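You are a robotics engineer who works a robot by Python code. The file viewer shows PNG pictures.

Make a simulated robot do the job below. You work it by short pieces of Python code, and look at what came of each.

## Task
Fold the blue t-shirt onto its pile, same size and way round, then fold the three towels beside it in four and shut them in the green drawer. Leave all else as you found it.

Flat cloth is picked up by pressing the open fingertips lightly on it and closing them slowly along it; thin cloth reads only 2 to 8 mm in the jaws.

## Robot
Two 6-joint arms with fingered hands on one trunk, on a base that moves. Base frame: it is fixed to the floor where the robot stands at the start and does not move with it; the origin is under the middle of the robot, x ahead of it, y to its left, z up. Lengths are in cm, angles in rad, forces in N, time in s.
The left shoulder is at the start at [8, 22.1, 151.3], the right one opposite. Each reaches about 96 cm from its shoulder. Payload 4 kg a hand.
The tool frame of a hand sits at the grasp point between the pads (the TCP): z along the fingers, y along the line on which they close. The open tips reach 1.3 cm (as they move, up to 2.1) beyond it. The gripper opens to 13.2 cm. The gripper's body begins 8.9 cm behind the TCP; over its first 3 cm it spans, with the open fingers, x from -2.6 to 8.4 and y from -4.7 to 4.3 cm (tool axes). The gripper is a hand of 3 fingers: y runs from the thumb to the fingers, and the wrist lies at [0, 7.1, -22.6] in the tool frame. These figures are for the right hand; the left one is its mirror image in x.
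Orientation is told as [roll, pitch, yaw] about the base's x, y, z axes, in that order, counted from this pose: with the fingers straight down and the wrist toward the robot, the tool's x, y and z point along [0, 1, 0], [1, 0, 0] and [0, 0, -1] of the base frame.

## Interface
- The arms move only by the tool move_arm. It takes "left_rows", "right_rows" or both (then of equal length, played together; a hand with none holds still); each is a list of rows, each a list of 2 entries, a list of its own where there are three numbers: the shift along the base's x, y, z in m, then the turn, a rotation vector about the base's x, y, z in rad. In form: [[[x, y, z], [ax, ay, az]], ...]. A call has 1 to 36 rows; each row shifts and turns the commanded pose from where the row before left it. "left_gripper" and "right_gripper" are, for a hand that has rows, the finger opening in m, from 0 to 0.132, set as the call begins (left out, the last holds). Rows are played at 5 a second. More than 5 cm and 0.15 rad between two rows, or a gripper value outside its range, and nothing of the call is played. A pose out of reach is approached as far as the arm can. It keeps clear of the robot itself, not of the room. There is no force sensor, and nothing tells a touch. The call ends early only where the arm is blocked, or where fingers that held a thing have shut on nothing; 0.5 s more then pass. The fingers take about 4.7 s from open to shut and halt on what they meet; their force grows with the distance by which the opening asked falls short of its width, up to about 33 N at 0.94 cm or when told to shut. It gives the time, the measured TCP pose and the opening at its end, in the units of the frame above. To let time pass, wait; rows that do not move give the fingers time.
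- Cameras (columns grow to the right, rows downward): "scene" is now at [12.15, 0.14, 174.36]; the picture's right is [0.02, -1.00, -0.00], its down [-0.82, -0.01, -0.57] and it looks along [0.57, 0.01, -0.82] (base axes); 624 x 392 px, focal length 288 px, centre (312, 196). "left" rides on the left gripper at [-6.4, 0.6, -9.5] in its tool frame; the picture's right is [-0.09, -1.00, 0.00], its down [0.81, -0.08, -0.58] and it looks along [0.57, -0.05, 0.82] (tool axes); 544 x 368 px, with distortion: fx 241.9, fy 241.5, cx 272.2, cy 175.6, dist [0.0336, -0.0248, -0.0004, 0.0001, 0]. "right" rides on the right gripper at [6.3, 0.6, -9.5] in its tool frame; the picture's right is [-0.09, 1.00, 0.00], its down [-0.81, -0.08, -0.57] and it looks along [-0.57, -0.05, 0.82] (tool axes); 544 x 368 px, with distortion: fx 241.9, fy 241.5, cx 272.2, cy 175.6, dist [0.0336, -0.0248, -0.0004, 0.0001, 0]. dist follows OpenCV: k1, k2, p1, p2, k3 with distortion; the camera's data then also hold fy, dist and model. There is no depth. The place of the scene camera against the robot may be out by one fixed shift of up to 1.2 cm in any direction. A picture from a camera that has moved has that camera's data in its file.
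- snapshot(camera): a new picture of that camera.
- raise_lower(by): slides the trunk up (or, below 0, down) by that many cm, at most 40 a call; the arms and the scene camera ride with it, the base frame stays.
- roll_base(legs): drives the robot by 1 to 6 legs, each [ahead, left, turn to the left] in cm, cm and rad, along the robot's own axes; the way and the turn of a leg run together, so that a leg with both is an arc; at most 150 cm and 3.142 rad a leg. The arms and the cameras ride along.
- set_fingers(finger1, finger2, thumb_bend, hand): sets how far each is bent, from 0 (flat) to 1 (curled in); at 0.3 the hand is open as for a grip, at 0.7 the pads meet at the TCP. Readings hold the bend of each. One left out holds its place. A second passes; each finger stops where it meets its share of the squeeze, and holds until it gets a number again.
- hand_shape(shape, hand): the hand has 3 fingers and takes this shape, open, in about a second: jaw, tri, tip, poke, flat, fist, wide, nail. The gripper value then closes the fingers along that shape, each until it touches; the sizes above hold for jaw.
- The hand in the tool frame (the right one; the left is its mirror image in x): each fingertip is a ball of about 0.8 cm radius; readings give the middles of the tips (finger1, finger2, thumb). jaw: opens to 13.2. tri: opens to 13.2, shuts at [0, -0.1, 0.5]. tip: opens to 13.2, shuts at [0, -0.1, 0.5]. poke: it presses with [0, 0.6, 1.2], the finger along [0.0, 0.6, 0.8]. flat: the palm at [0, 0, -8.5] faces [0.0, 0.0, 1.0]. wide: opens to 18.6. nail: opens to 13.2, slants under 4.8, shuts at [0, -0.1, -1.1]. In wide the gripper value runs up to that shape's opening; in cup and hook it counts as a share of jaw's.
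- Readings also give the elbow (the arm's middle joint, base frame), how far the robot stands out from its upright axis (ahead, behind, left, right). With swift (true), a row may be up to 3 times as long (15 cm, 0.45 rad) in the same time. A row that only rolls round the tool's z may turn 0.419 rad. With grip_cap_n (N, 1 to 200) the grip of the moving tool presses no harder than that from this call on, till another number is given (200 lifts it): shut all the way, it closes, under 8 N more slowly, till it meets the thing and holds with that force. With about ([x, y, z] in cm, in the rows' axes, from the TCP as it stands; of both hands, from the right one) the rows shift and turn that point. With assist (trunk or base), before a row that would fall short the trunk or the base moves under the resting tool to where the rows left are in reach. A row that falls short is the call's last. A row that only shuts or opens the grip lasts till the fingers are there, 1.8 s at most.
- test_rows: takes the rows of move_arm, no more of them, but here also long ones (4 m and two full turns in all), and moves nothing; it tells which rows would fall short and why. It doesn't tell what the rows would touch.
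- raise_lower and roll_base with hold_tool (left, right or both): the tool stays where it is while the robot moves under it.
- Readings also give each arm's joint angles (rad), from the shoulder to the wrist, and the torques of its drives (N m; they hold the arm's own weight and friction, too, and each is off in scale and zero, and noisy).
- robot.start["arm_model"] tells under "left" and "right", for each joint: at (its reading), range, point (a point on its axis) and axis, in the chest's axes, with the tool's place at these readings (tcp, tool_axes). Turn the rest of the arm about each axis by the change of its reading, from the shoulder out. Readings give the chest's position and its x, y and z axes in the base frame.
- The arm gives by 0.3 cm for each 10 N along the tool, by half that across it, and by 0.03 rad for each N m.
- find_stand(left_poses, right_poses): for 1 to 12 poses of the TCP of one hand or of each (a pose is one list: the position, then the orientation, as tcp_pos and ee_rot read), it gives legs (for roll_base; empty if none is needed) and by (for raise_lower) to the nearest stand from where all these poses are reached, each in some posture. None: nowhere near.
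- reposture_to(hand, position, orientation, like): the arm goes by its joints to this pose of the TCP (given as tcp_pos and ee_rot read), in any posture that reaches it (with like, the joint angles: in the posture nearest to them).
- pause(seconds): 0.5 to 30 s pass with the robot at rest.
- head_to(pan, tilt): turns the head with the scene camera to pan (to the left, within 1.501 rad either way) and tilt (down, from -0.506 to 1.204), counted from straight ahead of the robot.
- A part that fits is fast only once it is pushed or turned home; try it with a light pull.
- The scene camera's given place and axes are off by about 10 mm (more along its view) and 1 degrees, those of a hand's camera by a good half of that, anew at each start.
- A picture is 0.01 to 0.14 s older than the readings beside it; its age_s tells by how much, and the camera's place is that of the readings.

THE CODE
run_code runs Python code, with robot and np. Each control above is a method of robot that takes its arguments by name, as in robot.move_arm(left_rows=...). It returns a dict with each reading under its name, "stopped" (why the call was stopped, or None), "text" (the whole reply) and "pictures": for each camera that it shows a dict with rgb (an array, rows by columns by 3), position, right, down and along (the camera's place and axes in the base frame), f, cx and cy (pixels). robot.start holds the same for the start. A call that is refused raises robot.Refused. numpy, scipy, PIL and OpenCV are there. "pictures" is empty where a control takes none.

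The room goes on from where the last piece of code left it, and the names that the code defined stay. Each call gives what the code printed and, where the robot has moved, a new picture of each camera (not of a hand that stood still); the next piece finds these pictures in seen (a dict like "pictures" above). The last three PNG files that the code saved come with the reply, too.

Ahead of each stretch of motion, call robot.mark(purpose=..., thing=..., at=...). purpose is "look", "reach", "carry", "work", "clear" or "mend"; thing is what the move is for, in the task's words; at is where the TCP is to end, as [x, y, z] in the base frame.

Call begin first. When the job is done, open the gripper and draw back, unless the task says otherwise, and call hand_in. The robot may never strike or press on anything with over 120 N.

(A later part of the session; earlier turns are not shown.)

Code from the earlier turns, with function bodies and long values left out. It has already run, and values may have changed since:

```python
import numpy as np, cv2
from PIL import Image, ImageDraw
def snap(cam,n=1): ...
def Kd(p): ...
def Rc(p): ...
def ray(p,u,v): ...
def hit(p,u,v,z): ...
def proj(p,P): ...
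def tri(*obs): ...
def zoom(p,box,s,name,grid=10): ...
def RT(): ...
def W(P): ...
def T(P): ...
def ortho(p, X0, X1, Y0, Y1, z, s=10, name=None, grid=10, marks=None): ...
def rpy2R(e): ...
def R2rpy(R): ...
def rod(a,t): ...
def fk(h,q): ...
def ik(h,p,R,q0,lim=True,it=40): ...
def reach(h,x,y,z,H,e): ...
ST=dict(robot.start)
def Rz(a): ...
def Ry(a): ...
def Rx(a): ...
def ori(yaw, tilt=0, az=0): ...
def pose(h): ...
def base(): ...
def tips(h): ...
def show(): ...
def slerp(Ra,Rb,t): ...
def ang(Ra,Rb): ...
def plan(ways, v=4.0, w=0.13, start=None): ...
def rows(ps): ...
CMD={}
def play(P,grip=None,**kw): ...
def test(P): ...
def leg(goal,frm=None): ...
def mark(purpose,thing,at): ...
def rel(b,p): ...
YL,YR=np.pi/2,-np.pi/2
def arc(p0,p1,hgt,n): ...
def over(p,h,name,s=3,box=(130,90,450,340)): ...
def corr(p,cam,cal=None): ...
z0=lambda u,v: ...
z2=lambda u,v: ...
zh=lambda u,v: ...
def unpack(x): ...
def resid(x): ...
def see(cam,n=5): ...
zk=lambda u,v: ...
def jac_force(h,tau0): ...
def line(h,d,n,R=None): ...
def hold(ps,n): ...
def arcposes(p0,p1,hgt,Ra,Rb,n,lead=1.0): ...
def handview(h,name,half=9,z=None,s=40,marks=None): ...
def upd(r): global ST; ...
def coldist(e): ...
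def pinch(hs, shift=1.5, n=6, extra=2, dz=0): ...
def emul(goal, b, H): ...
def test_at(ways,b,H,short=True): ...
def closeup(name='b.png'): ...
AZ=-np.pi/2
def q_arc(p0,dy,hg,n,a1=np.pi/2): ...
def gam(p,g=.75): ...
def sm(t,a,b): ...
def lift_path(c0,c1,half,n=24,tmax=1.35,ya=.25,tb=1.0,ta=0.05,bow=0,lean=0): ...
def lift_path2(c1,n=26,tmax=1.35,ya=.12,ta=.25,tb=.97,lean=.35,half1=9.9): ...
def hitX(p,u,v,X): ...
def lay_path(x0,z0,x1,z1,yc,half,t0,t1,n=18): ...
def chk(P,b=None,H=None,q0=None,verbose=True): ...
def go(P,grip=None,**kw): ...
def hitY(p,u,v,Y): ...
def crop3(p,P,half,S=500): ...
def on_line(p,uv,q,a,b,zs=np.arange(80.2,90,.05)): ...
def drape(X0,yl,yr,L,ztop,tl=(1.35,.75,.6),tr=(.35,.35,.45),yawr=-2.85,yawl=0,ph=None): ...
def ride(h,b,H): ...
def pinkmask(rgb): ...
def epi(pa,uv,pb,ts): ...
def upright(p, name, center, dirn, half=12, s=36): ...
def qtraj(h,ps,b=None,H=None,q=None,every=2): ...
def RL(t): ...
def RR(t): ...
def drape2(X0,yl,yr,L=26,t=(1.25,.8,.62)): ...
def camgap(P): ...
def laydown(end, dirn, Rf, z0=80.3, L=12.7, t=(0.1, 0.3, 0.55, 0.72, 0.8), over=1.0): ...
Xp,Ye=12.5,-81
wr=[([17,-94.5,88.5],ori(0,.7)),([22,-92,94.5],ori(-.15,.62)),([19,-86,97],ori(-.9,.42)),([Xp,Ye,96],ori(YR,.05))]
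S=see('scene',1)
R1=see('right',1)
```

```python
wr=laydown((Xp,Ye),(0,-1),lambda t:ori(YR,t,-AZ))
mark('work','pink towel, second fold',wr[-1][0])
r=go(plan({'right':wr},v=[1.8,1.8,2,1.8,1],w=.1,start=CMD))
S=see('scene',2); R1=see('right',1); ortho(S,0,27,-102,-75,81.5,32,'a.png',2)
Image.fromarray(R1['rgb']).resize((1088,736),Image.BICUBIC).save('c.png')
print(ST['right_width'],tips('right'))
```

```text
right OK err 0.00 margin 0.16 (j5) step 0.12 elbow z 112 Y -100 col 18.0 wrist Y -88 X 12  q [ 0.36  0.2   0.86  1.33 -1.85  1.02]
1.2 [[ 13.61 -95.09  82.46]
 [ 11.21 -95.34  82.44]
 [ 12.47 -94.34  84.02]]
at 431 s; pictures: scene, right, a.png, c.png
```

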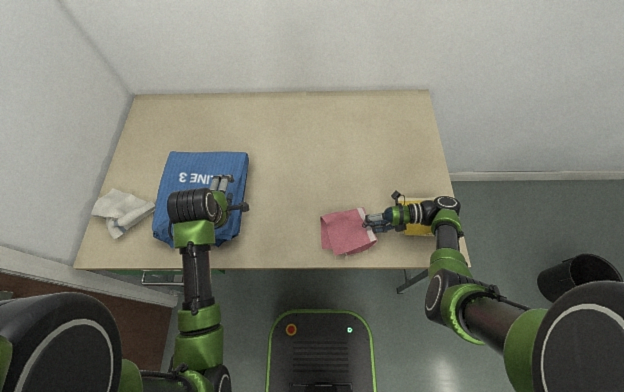

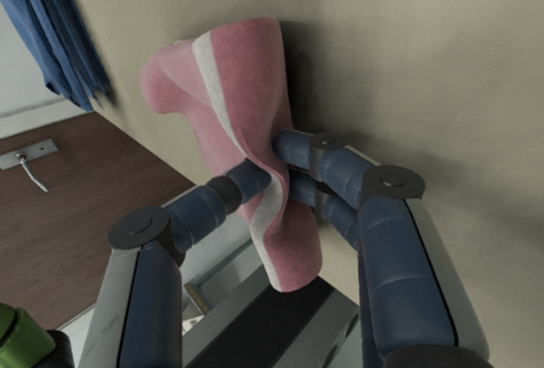

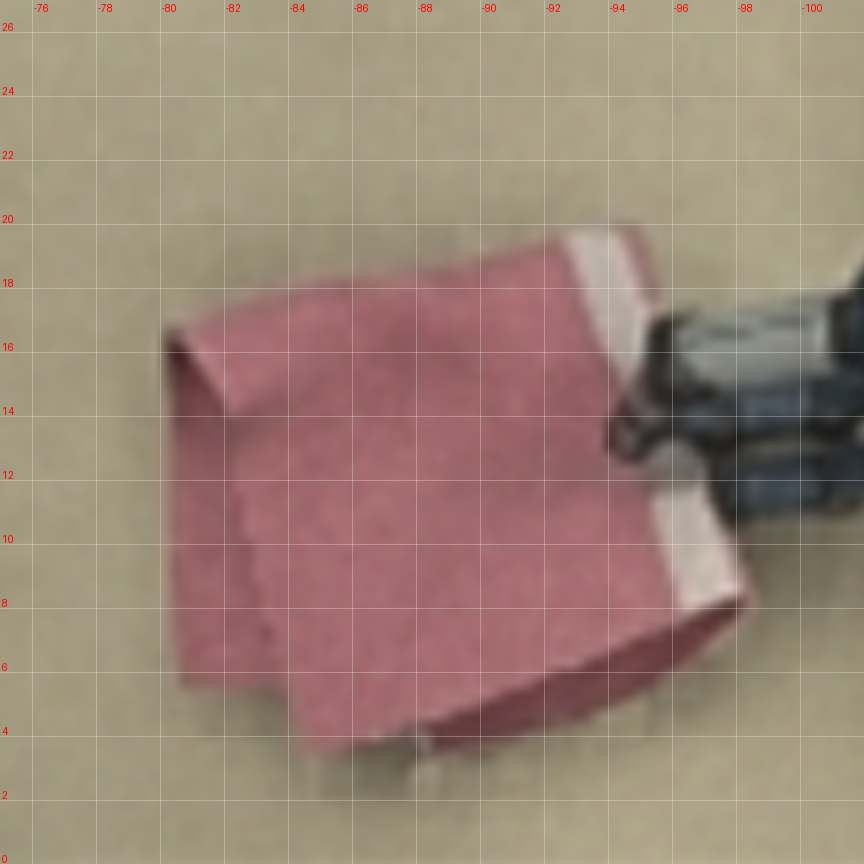

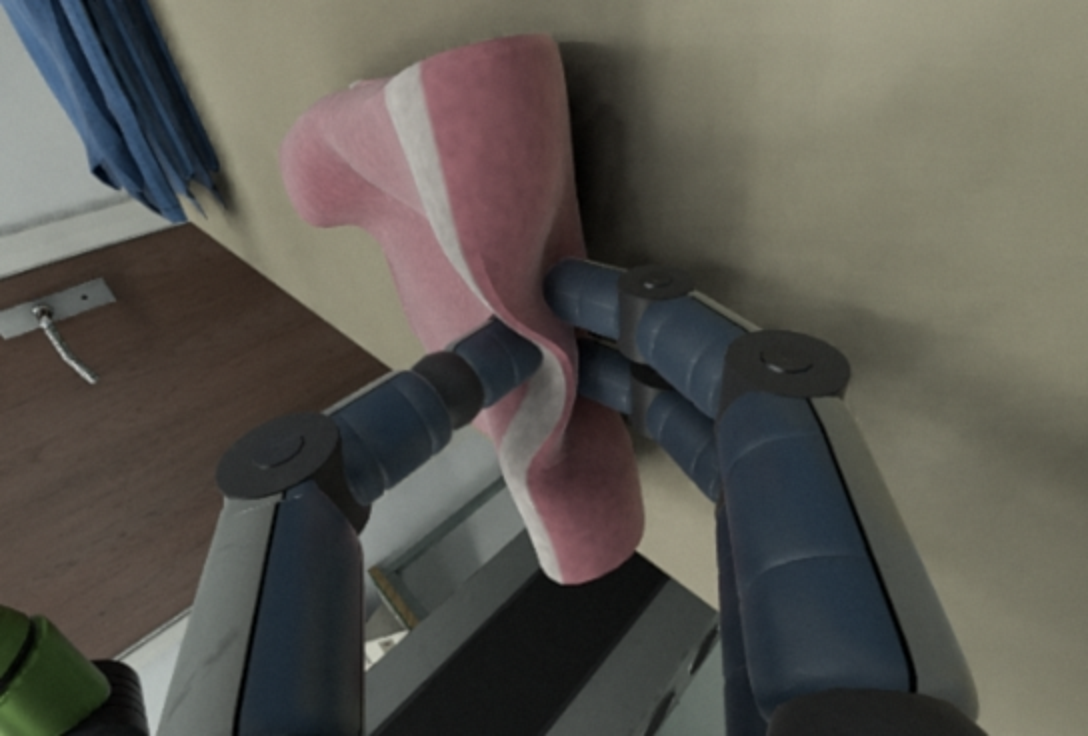

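```python
pr,Rr=CMD['right']
wr=[(pr+[0,-.1,.3],Rr),(pr+[0,-.6,.6],Rr),(pr+[0,-1.6,1.5],Rr),(pr+[0,-2.2,4],ori(YR,.7,-AZ)),([12.5,-94,92],ori(YR,.35,-AZ))]
P=plan({'right':wr},v=[.11,.22,.5,1.4,2.5],start=CMD)
mark('clear','pink towel',[12.5,-94,92])
r=go(P,{'right':3.5})
S=see('scene',4); R1=see('right',2); ortho(S,0,27,-102,-75,81.5,32,'a.png',2)
Image.fromarray(R1['rgb']).resize((1088,736),Image.BICUBIC).save('c.png')
```

```text
right OK err 0.01 margin 0.11 (j5) step 0.19 elbow z 112 Y -102 col 18.7 wrist Y -108 X 12  q [ 0.17 -0.02  1.65  1.05 -1.75  1.54]
at 434 s; pictures: scene, right, a.png, c.png
```

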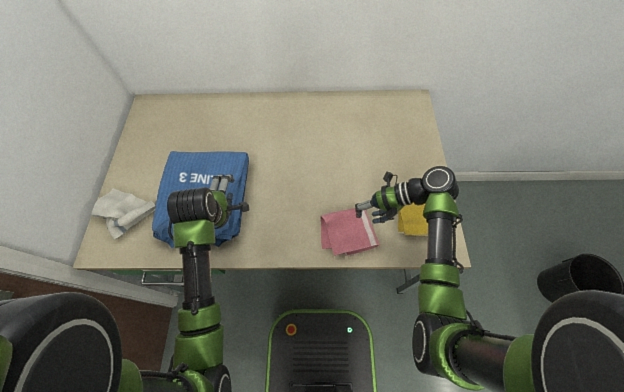

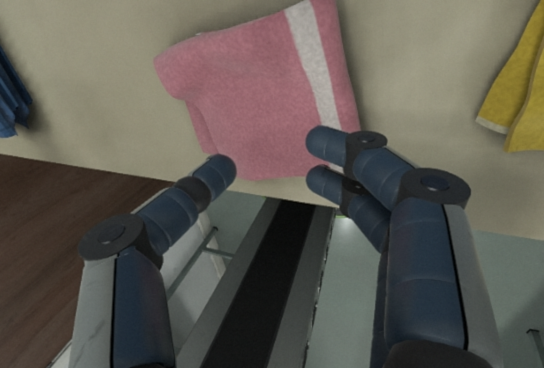

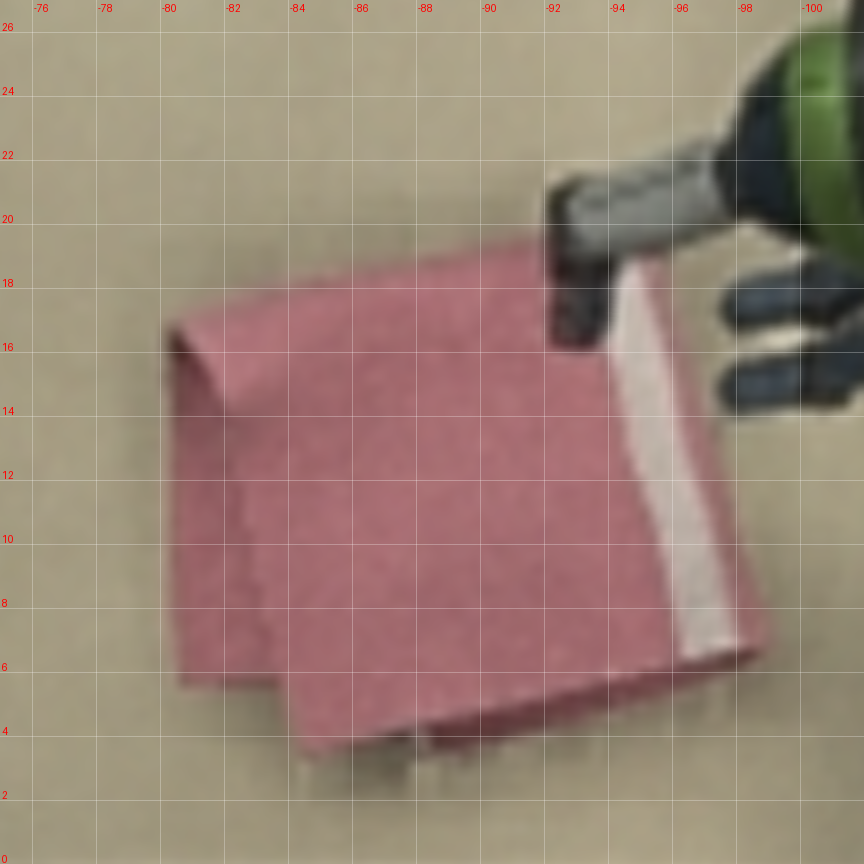

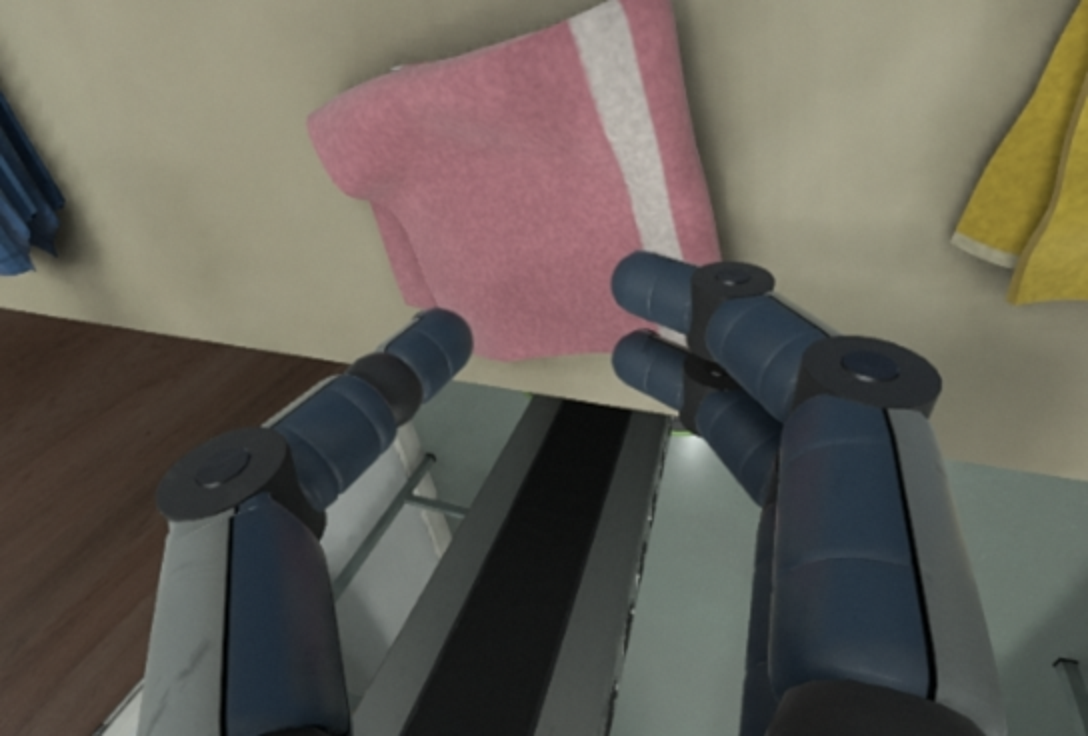

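```python
def spx(X,Y,z): return np.ravel(proj(S,W(np.array([[X,Y,z]]))))
R1=see('right',4); S=see('scene',6)
zoom(R1,(140,20,340,200),5,'b.png')
zoom(S,(312,200,388,262),13,'a.png')
for nm,a,uv in (('top',(3.4,-84.6),(250,179)),('second',(5.5,-80.6),(202,152)),('flute',(16.8,-80.3),(154,61))):
    X_,e=tri((S,*spx(*a,81.5)),(R1,*uv)); print(nm,T(X_),e)
```

```text
top [  3.09 -85.44  80.77] [0.94, 0.94]
second [  5.74 -80.57  80.78] [0.05, 0.05]
flute [ 16.14 -80.3   83.04] [0.03, 0.03]
at 434 s; pictures: b.png, a.png
```

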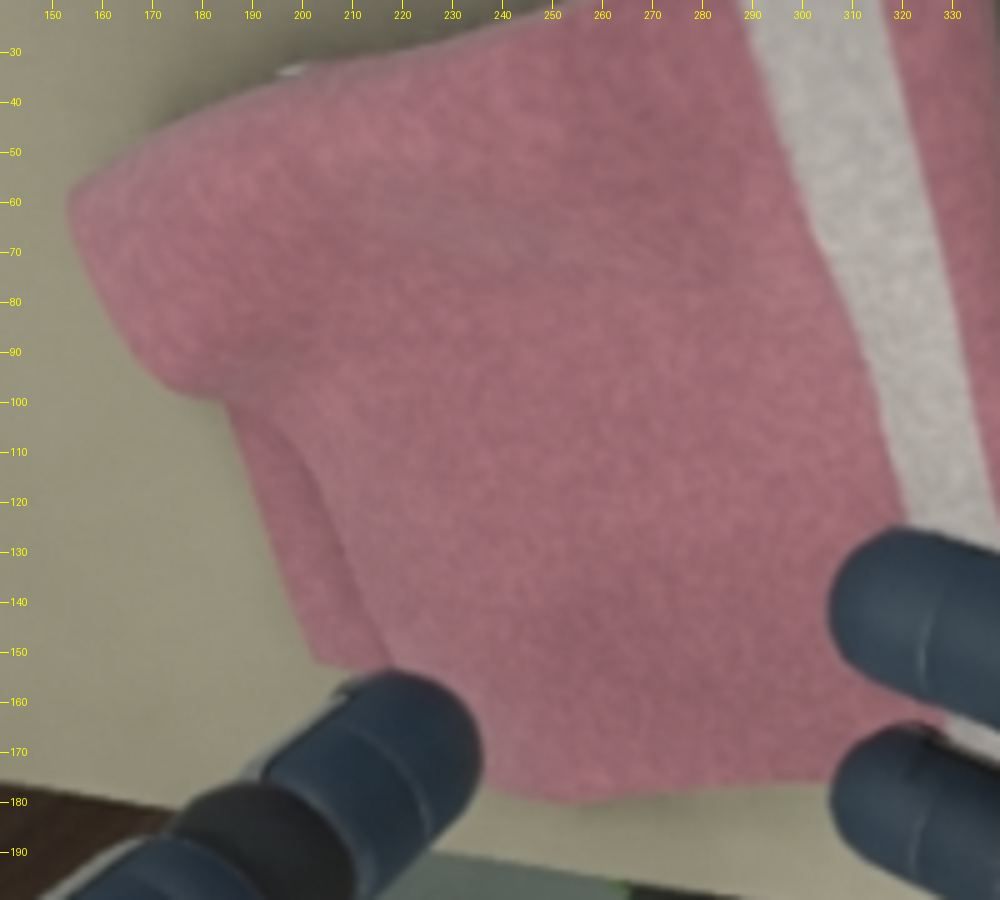

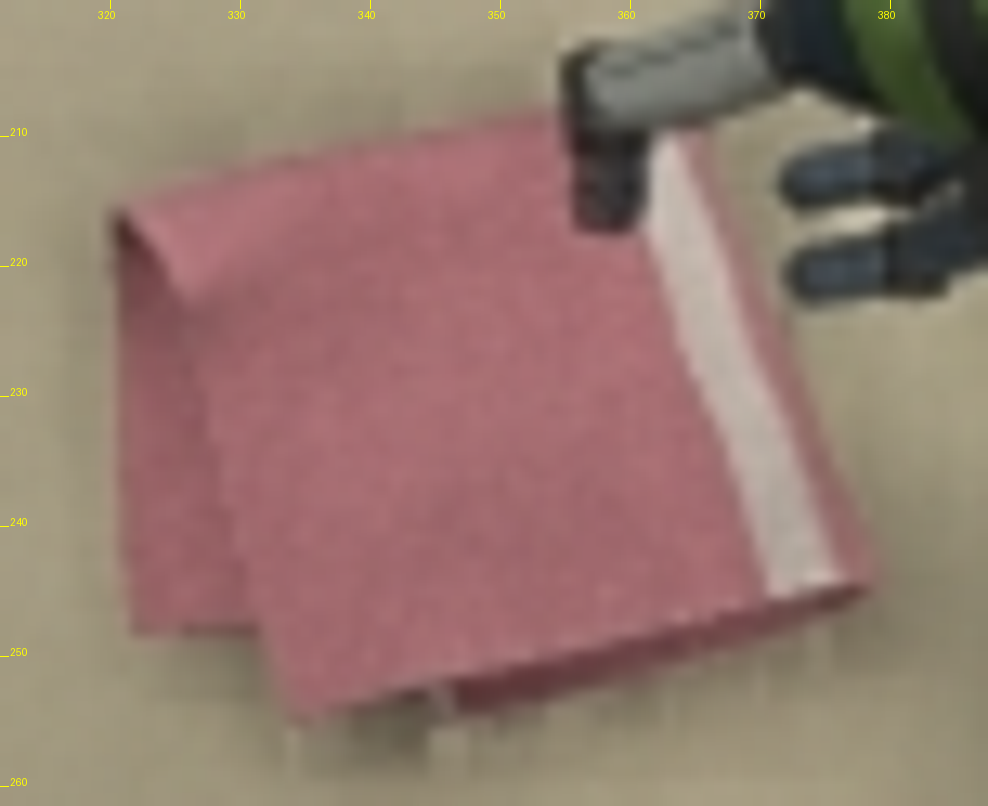

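```python
for z in (80.7,81.2,81.7,82.2,82.7,83.2):
    X_=hit(S,333.7,255,z); print(z,T(X_),np.ravel(proj(R1,X_[None])).round(1))
for z in (80.7,81.2,81.7,82.2,82.7,83.2):
    X_=hit(S,331,247,z); print(z,T(X_),np.ravel(proj(R1,X_[None])).round(1))
```

```text
80.7 [  3.58 -84.45  80.7 ] [235.  170.6]
81.2 [  3.45 -84.42  81.2 ] [233.1 173.8]
81.7 [  3.32 -84.39  81.7 ] [231.2 177.1]
82.2 [  3.19 -84.37  82.2 ] [229.2 180.5]
82.7 [  3.06 -84.34  82.7 ] [227.1 183.9]
83.2 [  2.94 -84.31  83.2 ] [225.1 187.4]
80.7 [  6.2  -83.66  80.7 ] [224.6 150.8]
81.2 [  6.06 -83.63  81.2 ] [222.6 154.1]
81.7 [  5.91 -83.61  81.7 ] [220.5 157.4]
82.2 [  5.77 -83.59  82.2 ] [218.4 160.8]
82.7 [  5.63 -83.57  82.7 ] [216.2 164.3]
83.2 [  5.48 -83.55  83.2 ] [213.9 167.9]
at 434 s; pictures: none, as the robot has not moved
```

```python
def tipoff(R,w,which='thumb'):
    return R@np.array([0,-(w/2+.9),.4]) if which=='thumb' else R@np.array([0,w/2+.8,.5])
for b in (base(),[-40,-80,0],[-45,-78,0]):
  for az in (-.53,-.3):
    Rs=ori(az,.72,az); u=np.array([np.cos(az),np.sin(az),0]); th=np.array([5.1,-85.45,81.1])
    c=th-tipoff(Rs,2.5)
    st={'right':ride('right',b,150)}
    wr=[(c-u*4+[0,0,4],Rs),(c-u*4,Rs),(c,Rs),(c+[2,0,10],ori(az,.95,az)),([b[0]+55,-86,112],ori(0,1.4)),([b[0]+70,-86,123],ori(.2,1.5,.2))]
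    print(b,az,c,end=''); chk(plan({'right':wr},start=st),b=b,H=150)
```

```text
[-32.21 -79.87  -0.  ] -0.53 [  6.27 -86.13  82.82]  right OK err 0.01 margin 0.26 (j5) step 0.14 elbow z 112 Y -99 col 14.6 wrist Y -79 X 16  q [-0.28  0.23  1.97 -0.06 -1.4   0.06]
[-32.21 -79.87  -0.  ] -0.3 [  6.39 -85.85  82.82]  right OK err 0.01 margin 0.24 (j5) step 0.13 elbow z 112 Y -99 col 14.3 wrist Y -82 X 16  q [-0.28  0.23  1.97 -0.06 -1.4   0.06]
[-40, -80, 0] -0.53 [  6.27 -86.13  82.82]  right OK err 0.00 margin 0.26 (j5) step 0.14 elbow z 112 Y -99 col 15.4 wrist Y -79 X 8  q [-0.28  0.23  1.97 -0.06 -1.4   0.07]
[-40, -80, 0] -0.3 [  6.39 -85.85  82.82]  right OK err 0.00 margin 0.25 (j5) step 0.14 elbow z 112 Y -99 col 15.4 wrist Y -82 X 8  q [-0.28  0.23  1.97 -0.06 -1.4   0.07]
[-45, -78, 0] -0.53 [  6.27 -86.13  82.82]  right OK err 0.00 margin 0.26 (j5) step 0.14 elbow z 112 Y -97 col 15.1 wrist Y -79 X 3  q [-0.23  0.22  1.99 -0.02 -1.41  0.03]
[-45, -78, 0] -0.3 [  6.39 -85.85  82.82]  right OK err 0.00 margin 0.24 (j5) step 0.14 elbow z 112 Y -97 col 15.1 wrist Y -82 X 3  q [-0.23  0.22  1.99 -0.02 -1.41  0.03]
at 434 s; pictures: none, as the robot has not moved
```

```python
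az=-.5; Rs=ori(az,.64,az); u=np.array([np.cos(az),np.sin(az),0]); th=np.array([5.05,-85.35,81.08])
c=th-tipoff(Rs,2.8)
wr=[([7,-88,90],slerp(CMD['right'][1],Rs,.6)),(c-u*3.5+[0,0,2.5],Rs),(c-u*3.3,Rs)]
mark('mend','pink towel, top corner',c)
r=go(plan({'right':wr},v=[3.5,3,1],start=CMD),{'right':2.8})
print(pose('right')[0],tips('right'))
R1=see('right',2); Image.fromarray(R1['rgb'][40:300,130:430]).resize((1200,1040),Image.BICUBIC).save('c.png')
ortho(R1,-2,14,-94,-78,81.5,44,'a.png',2,marks=list(tips('right')));
```

```text
right OK err 0.01 margin 0.25 (j5) step 0.09 elbow z 112 Y -102 col 14.8 wrist Y -81 X 12  q [-0.79 -0.2   1.66  0.06 -1.48  1.28]
[  3.46 -84.58  82.63] [[  5.83 -84.59  83.57]
 [  4.64 -86.61  83.51]
 [  2.13 -83.87  80.98]]
at 438 s; pictures: scene, right, c.png, a.png
```

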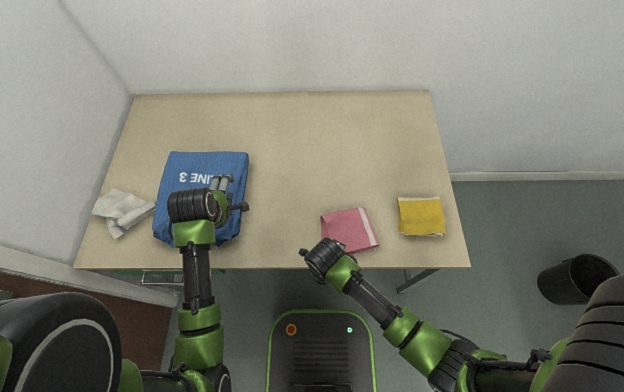

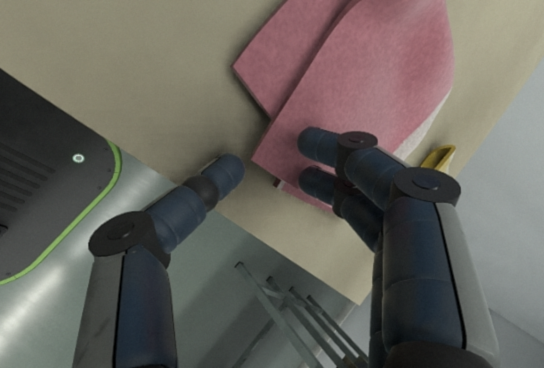

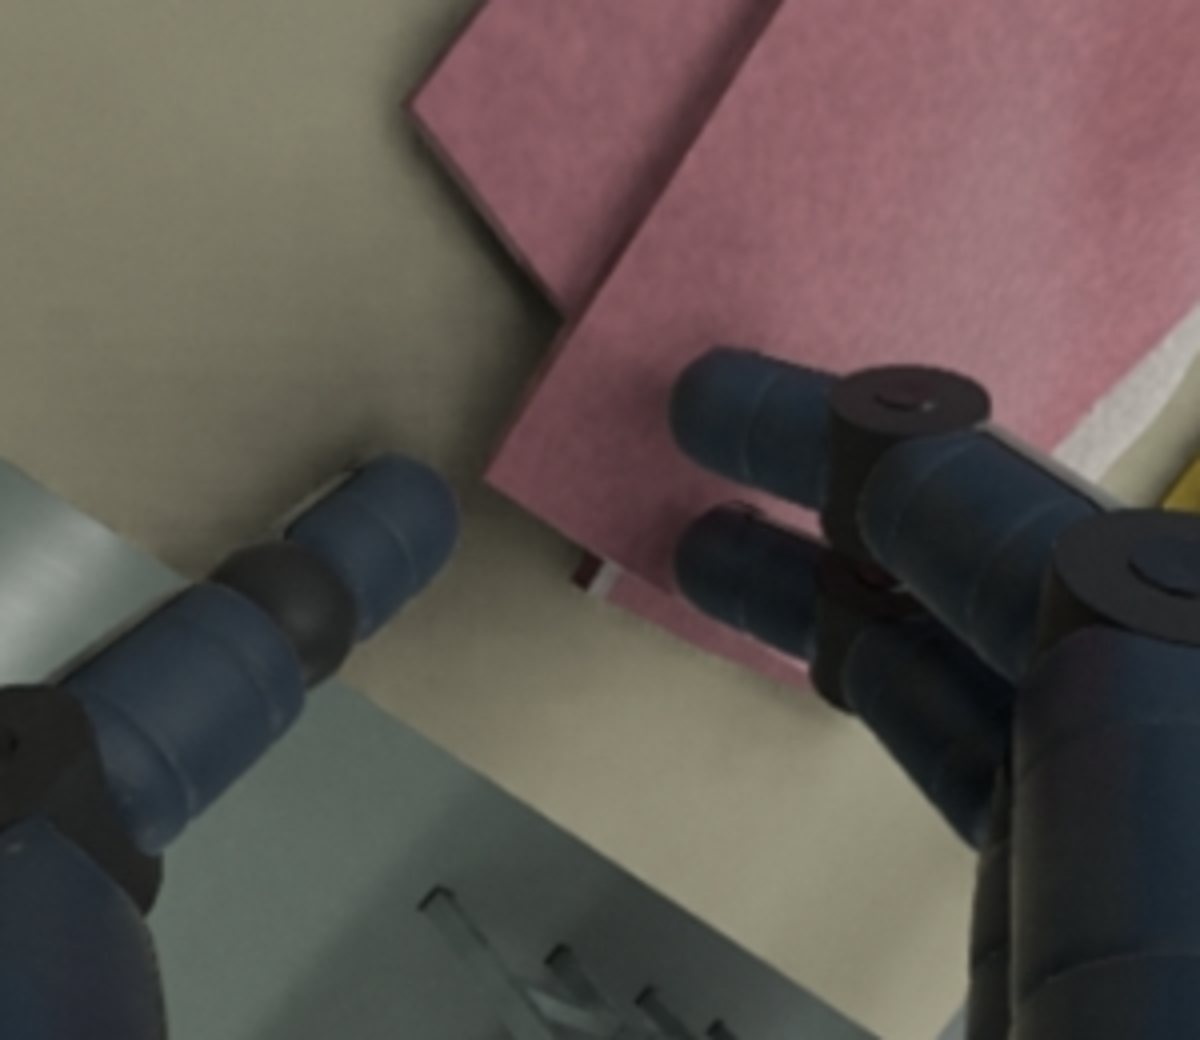

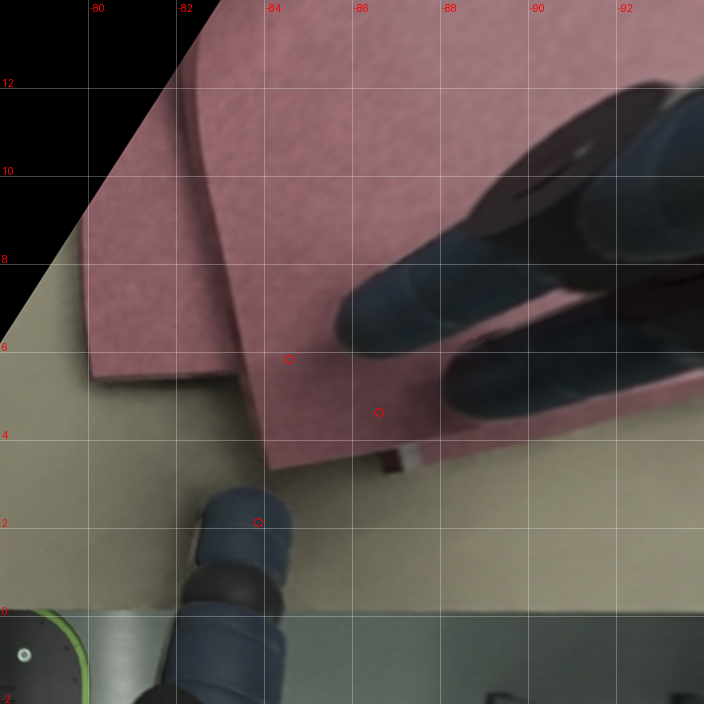

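```python
r=go(plan({'right':[(c+[0,.1,0],Rs)]},v=.55,start=CMD))
print(tips('right'))
R1=see('right',1); Image.fromarray(R1['rgb'][40:300,130:430]).resize((1200,1040),Image.BICUBIC).save('c.png')
```

```text
right OK err 0.01 margin 0.52 (j5) step 0.02 elbow z 112 Y -104 col 15.7 wrist Y -81 X -1  q [-0.69 -0.17  1.64  0.06 -1.49  1.18]
[[  8.67 -86.02  83.59]
 [  7.47 -88.04  83.53]
 [  4.95 -85.3   81.02]]
at 440 s; pictures: scene, right, c.png
```

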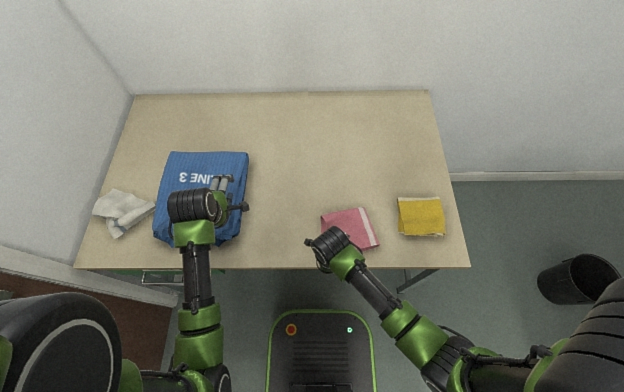

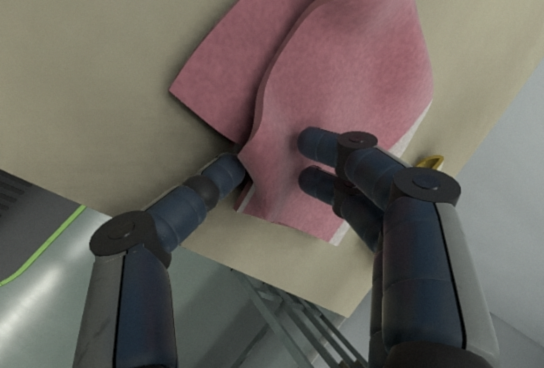

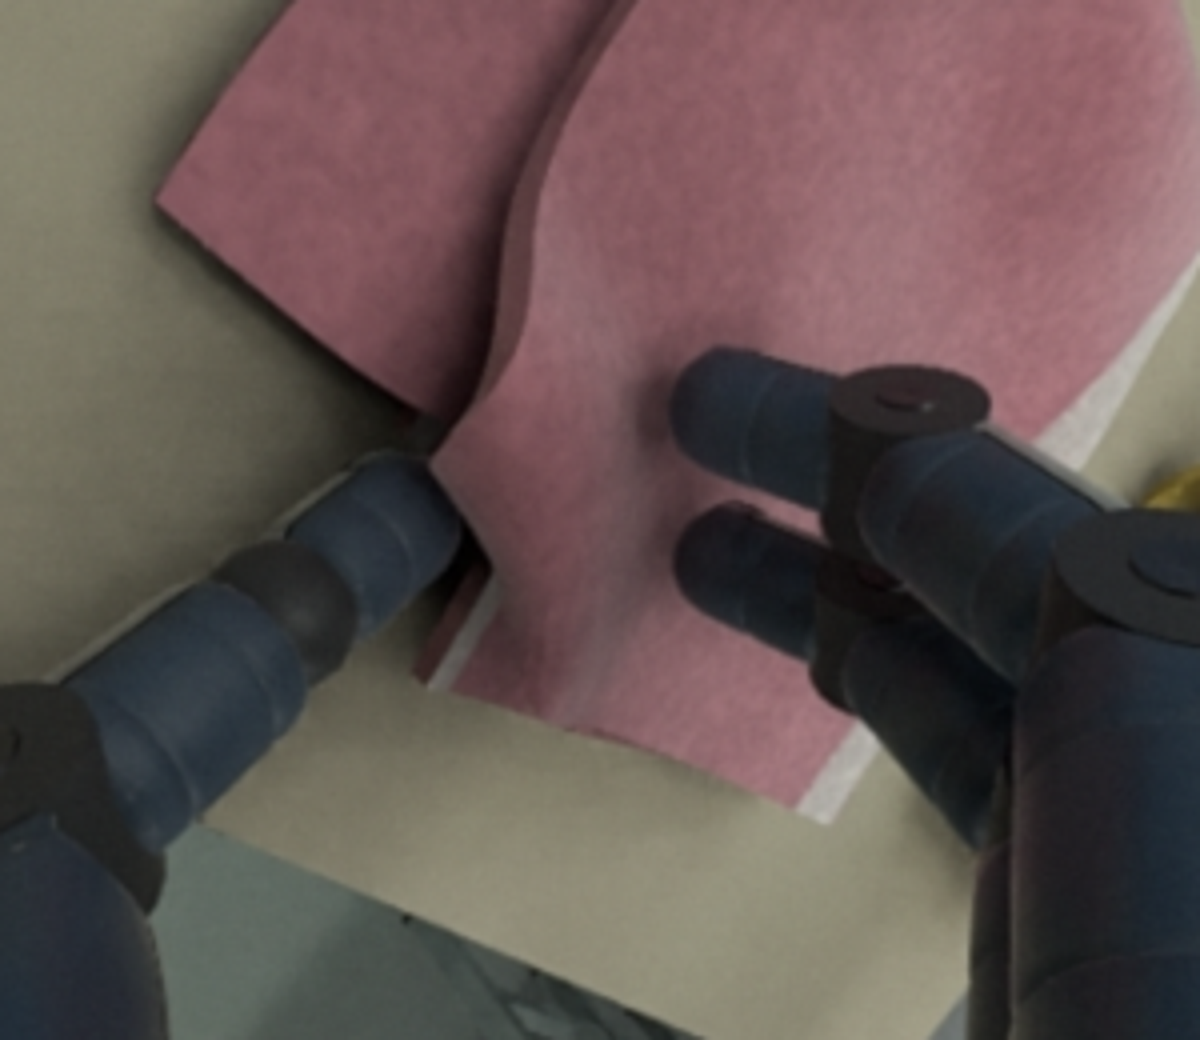

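```python
p0=CMD['right'][0]; p1=p0-Rs[:,1]*1.3+np.array([0,0,.35])
ps=[(p0+(p1-p0)*min(1,i/5),Rs) for i in range(8)]
r=play({'right':ps},{'right':0})
print(ST['right_width'],(tips('right')-pose('right')[0])@pose('right')[1])
r=go(plan({'right':[(p1+[.5,0,4],Rs)]},v=1.3,start=CMD))
print(ST['right_width'],(tips('right')-pose('right')[0])@pose('right')[1])
R1=see('right',1); Image.fromarray(R1['rgb'][40:300,130:430]).resize((1200,1040),Image.BICUBIC).save('c.png')
```

```text
0.0 [[ 1.22  0.91  0.5 ]
 [-1.13  0.93  0.64]
 [ 0.01 -0.77  0.36]]
  right OK err 0.01 margin 0.42 (j5) step 0.03 elbow z 112 Y -104 col 15.8 wrist Y -82 X -1  q [-0.71 -0.19  1.76  0.06 -1.59  1.21]
0.0 [[ 1.22  0.91  0.5 ]
 [-1.13  0.93  0.64]
 [ 0.01 -0.77  0.36]]
at 444 s; pictures: scene, right, c.png
```

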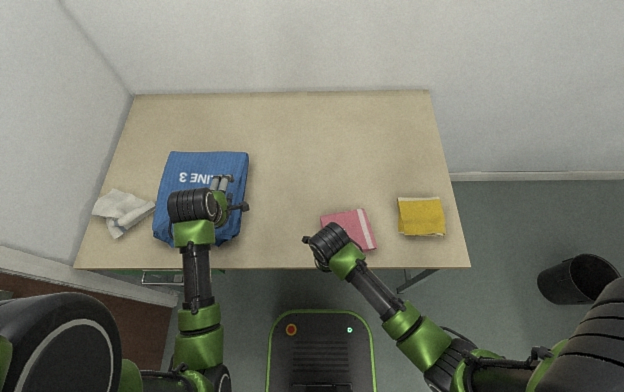

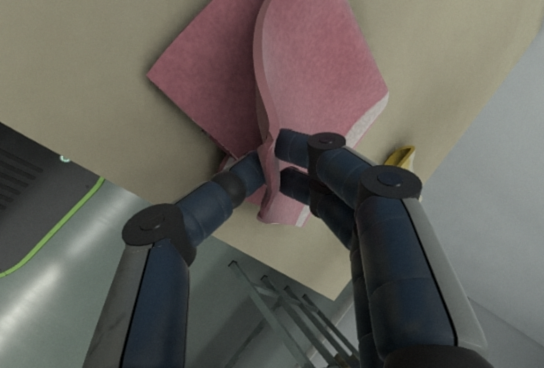

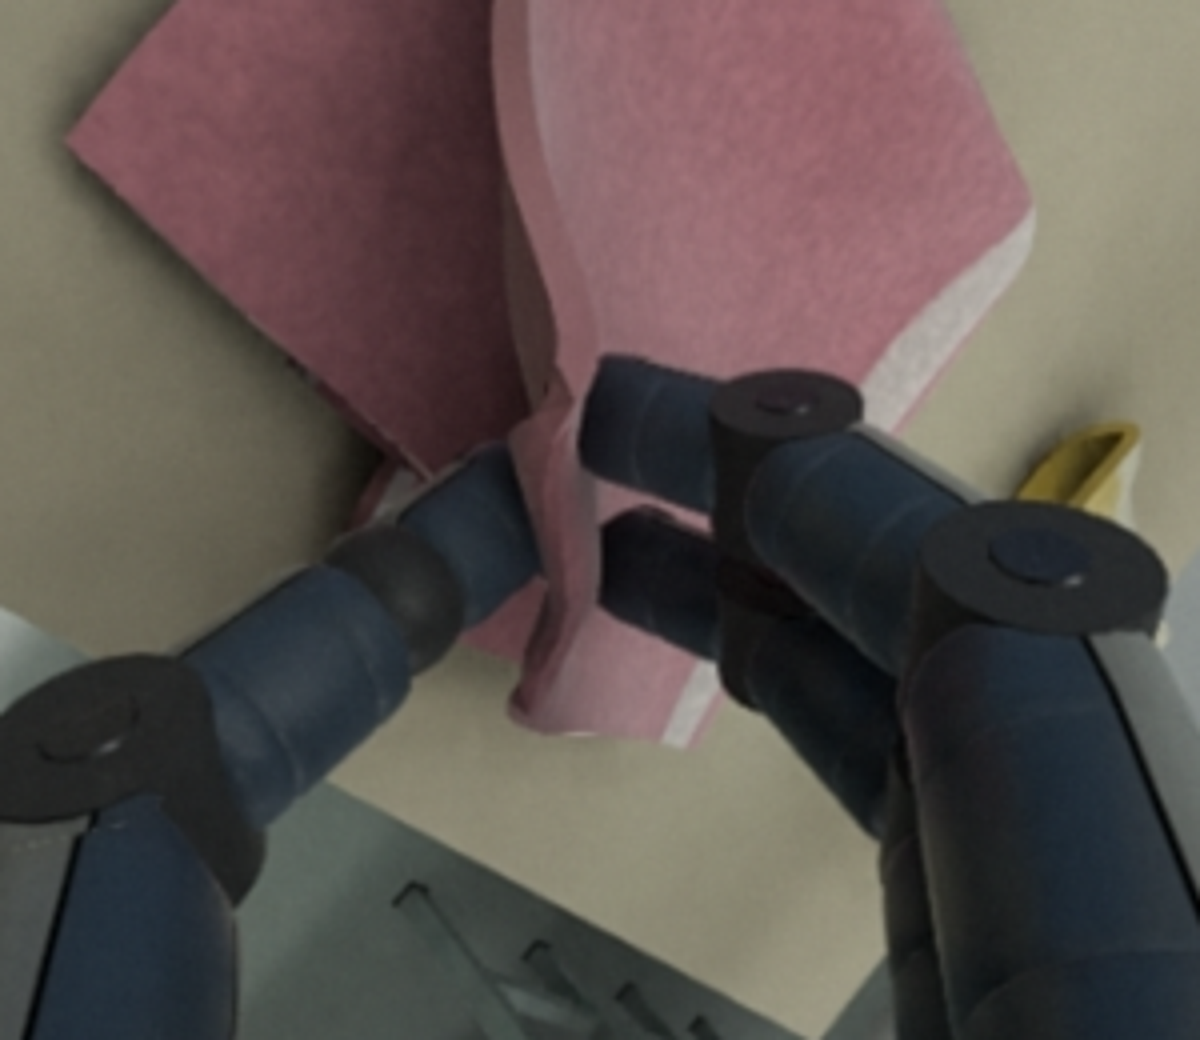

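```python
Rb=ori(YL-.85,np.pi/2-.05,-.85)
wr=[([12,-86,96],ori(-.35,.95,-.35)),([22,-86,109],ori(0,1.25,0)),([31,-85.5,118],ori(.3,1.4,.3)),([37,-85,123],ori(.5,1.45,.5))]
pl,Rl=CMD['left']
wl=[([18.5,-55,100],slerp(Rl,Rb,.2)),([20,-58,100],slerp(Rl,Rb,.5)),([22,-64,100],slerp(Rl,Rb,.8)),([24,-70,100],Rb)]
P=plan({'left':wl,'right':wr},v=[2.6,2.8,2.4,1.4],start=CMD); print(camgap(P).min(),len(P['left']))
mark('mend','pink towel, hang it from its corner',[37,-85,123])
r=go(P,{'left':5})
print((tips('right')-pose('right')[0])@pose('right')[1])
r=upd(robot.pause(seconds=2))
L1=see('left',1); S=see('scene',1); R1=see('right',1)
zoom(S,(270,50,400,200),6,'a.png')
Image.fromarray(L1['rgb']).resize((1088,736),Image.BICUBIC).save('c.png')
Image.fromarray(R1['rgb']).resize((1088,736),Image.BICUBIC).save('b.png')
```

```text
19.8 24
  left OK err 0.01 margin 0.15 (j5) step 0.08 elbow z 112 Y -56 col 11.6 wrist Y -43 X 14  q [ 0.24  0.1   1.22  1.48 -1.77 -0.23]
  right OK err 0.00 margin 0.38 (j5) step 0.10 elbow z 112 Y -100 col 15.5 wrist Y -81 X 18  q [-0.16  0.26  1.96  0.23 -1.51 -0.27]
[[ 1.22  0.91  0.5 ]
 [-1.17  0.96  0.59]
 [ 0.01 -0.77  0.36]]
at 455 s; pictures: scene, right, left, a.png, c.png, b.png
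```

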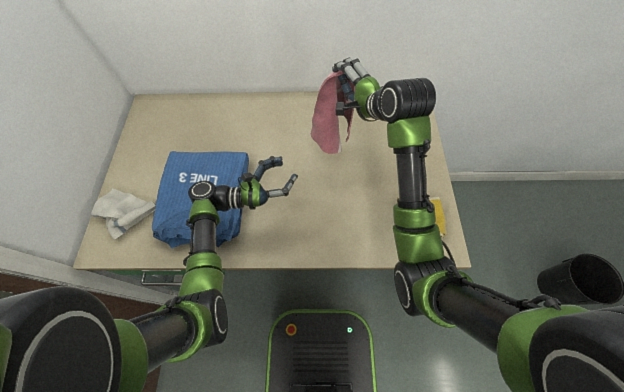

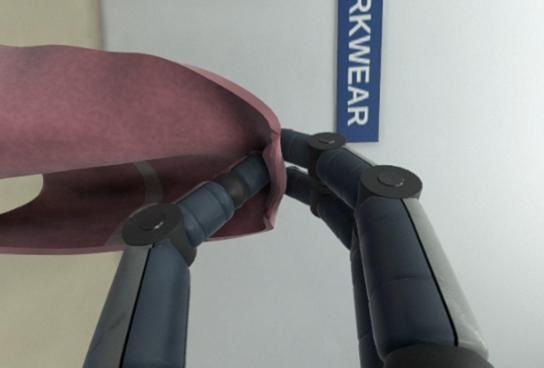

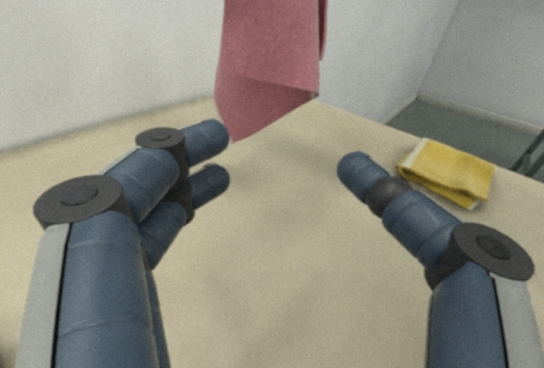

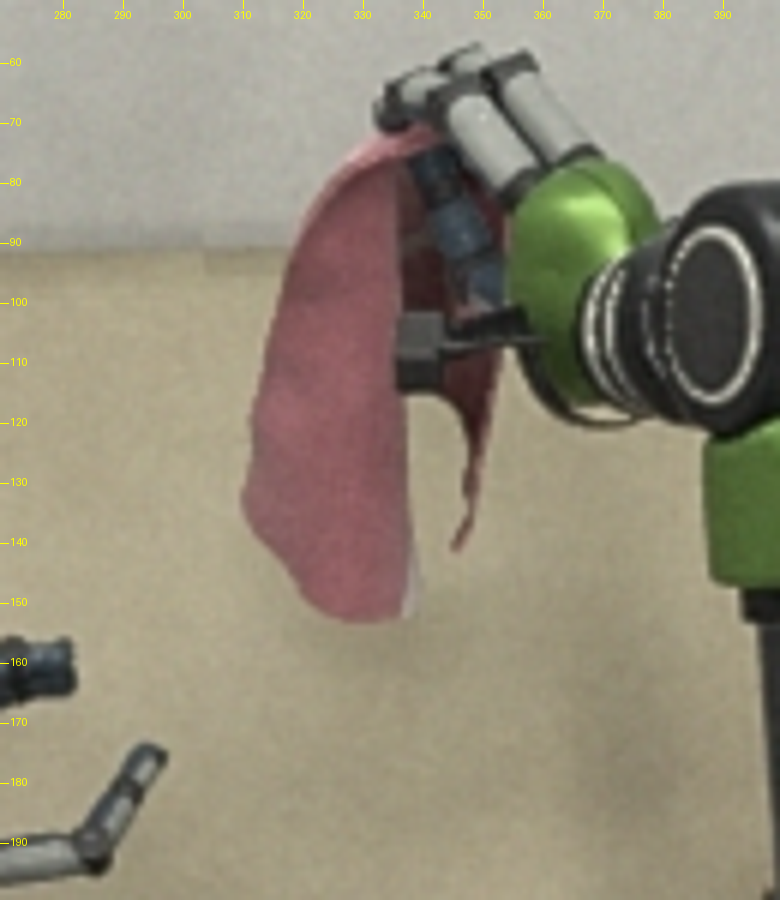

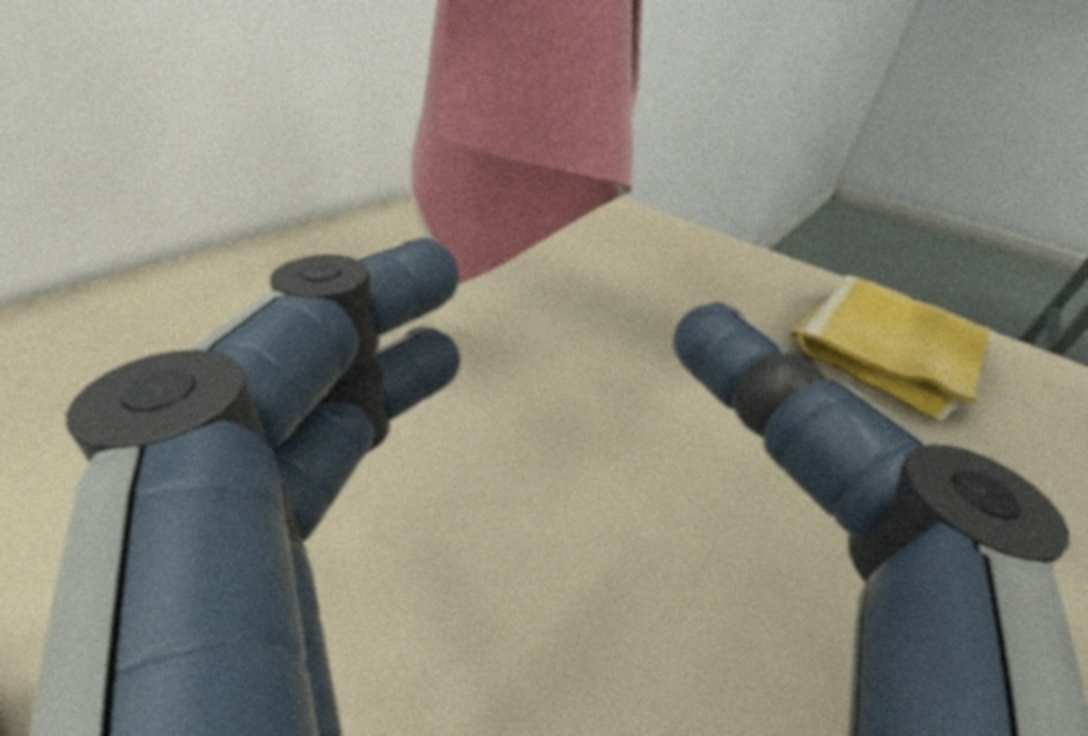

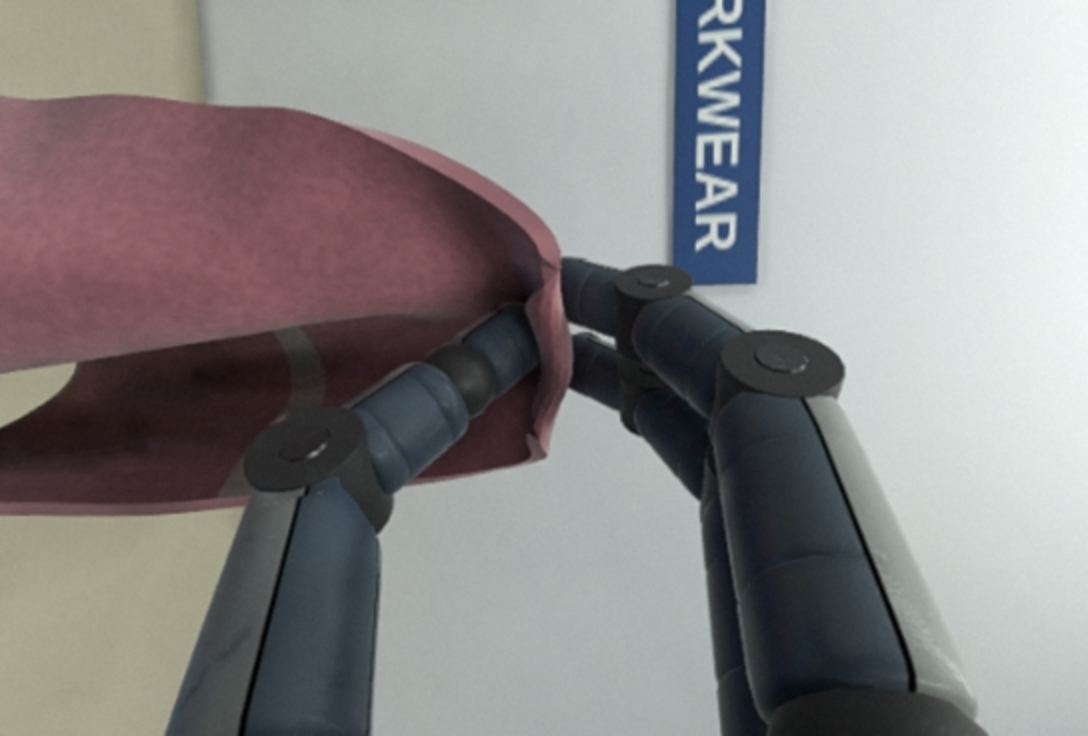

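```python
L1=see('left',1); S=see('scene',1)
zoom(S,(300,100,360,165),14,'a.png'); zoom(L1,(190,0,350,150),6,'b.png')
for uv in ((208,80),(222,70),(315,93),(318,45),(232,141)):
    print(uv); epi(L1,uv,S,(18,20,22,24,26,28,30,33))
```

```text
(208, 80)
    18 [ 32.64 -72.35 101.56] [293.4 141.6]
    20 [ 34.2  -73.47 100.98] [297.3 138.5]
    22 [ 35.75 -74.59 100.4 ] [301.2 135.5]
    24 [ 37.3  -75.7   99.82] [305.  132.6]
    26 [ 38.85 -76.82  99.24] [308.7 129.8]
    28 [ 40.41 -77.94  98.65] [312.3 127. ]
    30 [ 41.96 -79.06  98.07] [315.8 124.4]
    33 [ 44.29 -80.73  97.2 ] [320.9 120.5]
(222, 70)
    18 [ 32.2  -73.22 102.17] [296.1 141.5]
    20 [ 33.7  -74.43 101.66] [300.4 138.4]
    22 [ 35.21 -75.65 101.14] [304.5 135.4]
    24 [ 36.71 -76.86 100.63] [308.6 132.5]
    26 [ 38.21 -78.07 100.11] [312.6 129.6]
    28 [ 39.72 -79.29  99.6 ] [316.5 126.8]
    30 [ 41.22 -80.5   99.08] [320.3 124. ]
    33 [ 43.48 -82.32  98.31] [325.8 120. ]
(315, 93)
    18 [ 27.15 -77.16 101.23] [309.3 157.4]
    20 [ 28.1  -78.81 100.61] [315.  155.9]
    22 [ 29.04 -80.46  99.99] [320.6 154.3]
    24 [ 29.98 -82.11  99.37] [326.  152.8]
    26 [ 30.93 -83.76  98.75] [331.4 151.3]
    28 [ 31.87 -85.41  98.13] [336.6 149.9]
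    30 [ 32.82 -87.06  97.52] [341.7 148.4]
    33 [ 34.23 -89.54  96.59] [349.2 146.4]
(318, 45)
    18 [ 27.8  -77.55 104.04] [310.5 150. ]
    20 [ 28.82 -79.25 103.73] [316.4 147.6]
    22 [ 29.83 -80.94 103.42] [322.3 145.2]
    24 [ 30.85 -82.64 103.11] [328.1 142.9]
    26 [ 31.86 -84.33 102.81] [333.8 140.7]
    28 [ 32.88 -86.03 102.5 ] [339.4 138.4]
    30 [ 33.9  -87.72 102.19] [344.9 136.2]
    33 [ 35.42 -90.27 101.73] [352.9 133. ]
(232, 141)
    18 [ 30.51 -72.42  97.8 ] [294.4 154.7]
    20 [ 31.83 -73.55  96.8 ] [298.3 152.9]
    22 [ 33.15 -74.67  95.8 ] [302.2 151.2]
    24 [ 34.46 -75.8   94.8 ] [305.9 149.6]
    26 [ 35.78 -76.92  93.8 ] [309.5 148. ]
    28 [ 37.1  -78.05  92.8 ] [313.  146.4]
    30 [ 38.41 -79.18  91.8 ] [316.4 144.9]
    33 [ 40.39 -80.86  90.3 ] [321.3 142.8]
at 459 s; pictures: a.png, b.png
```

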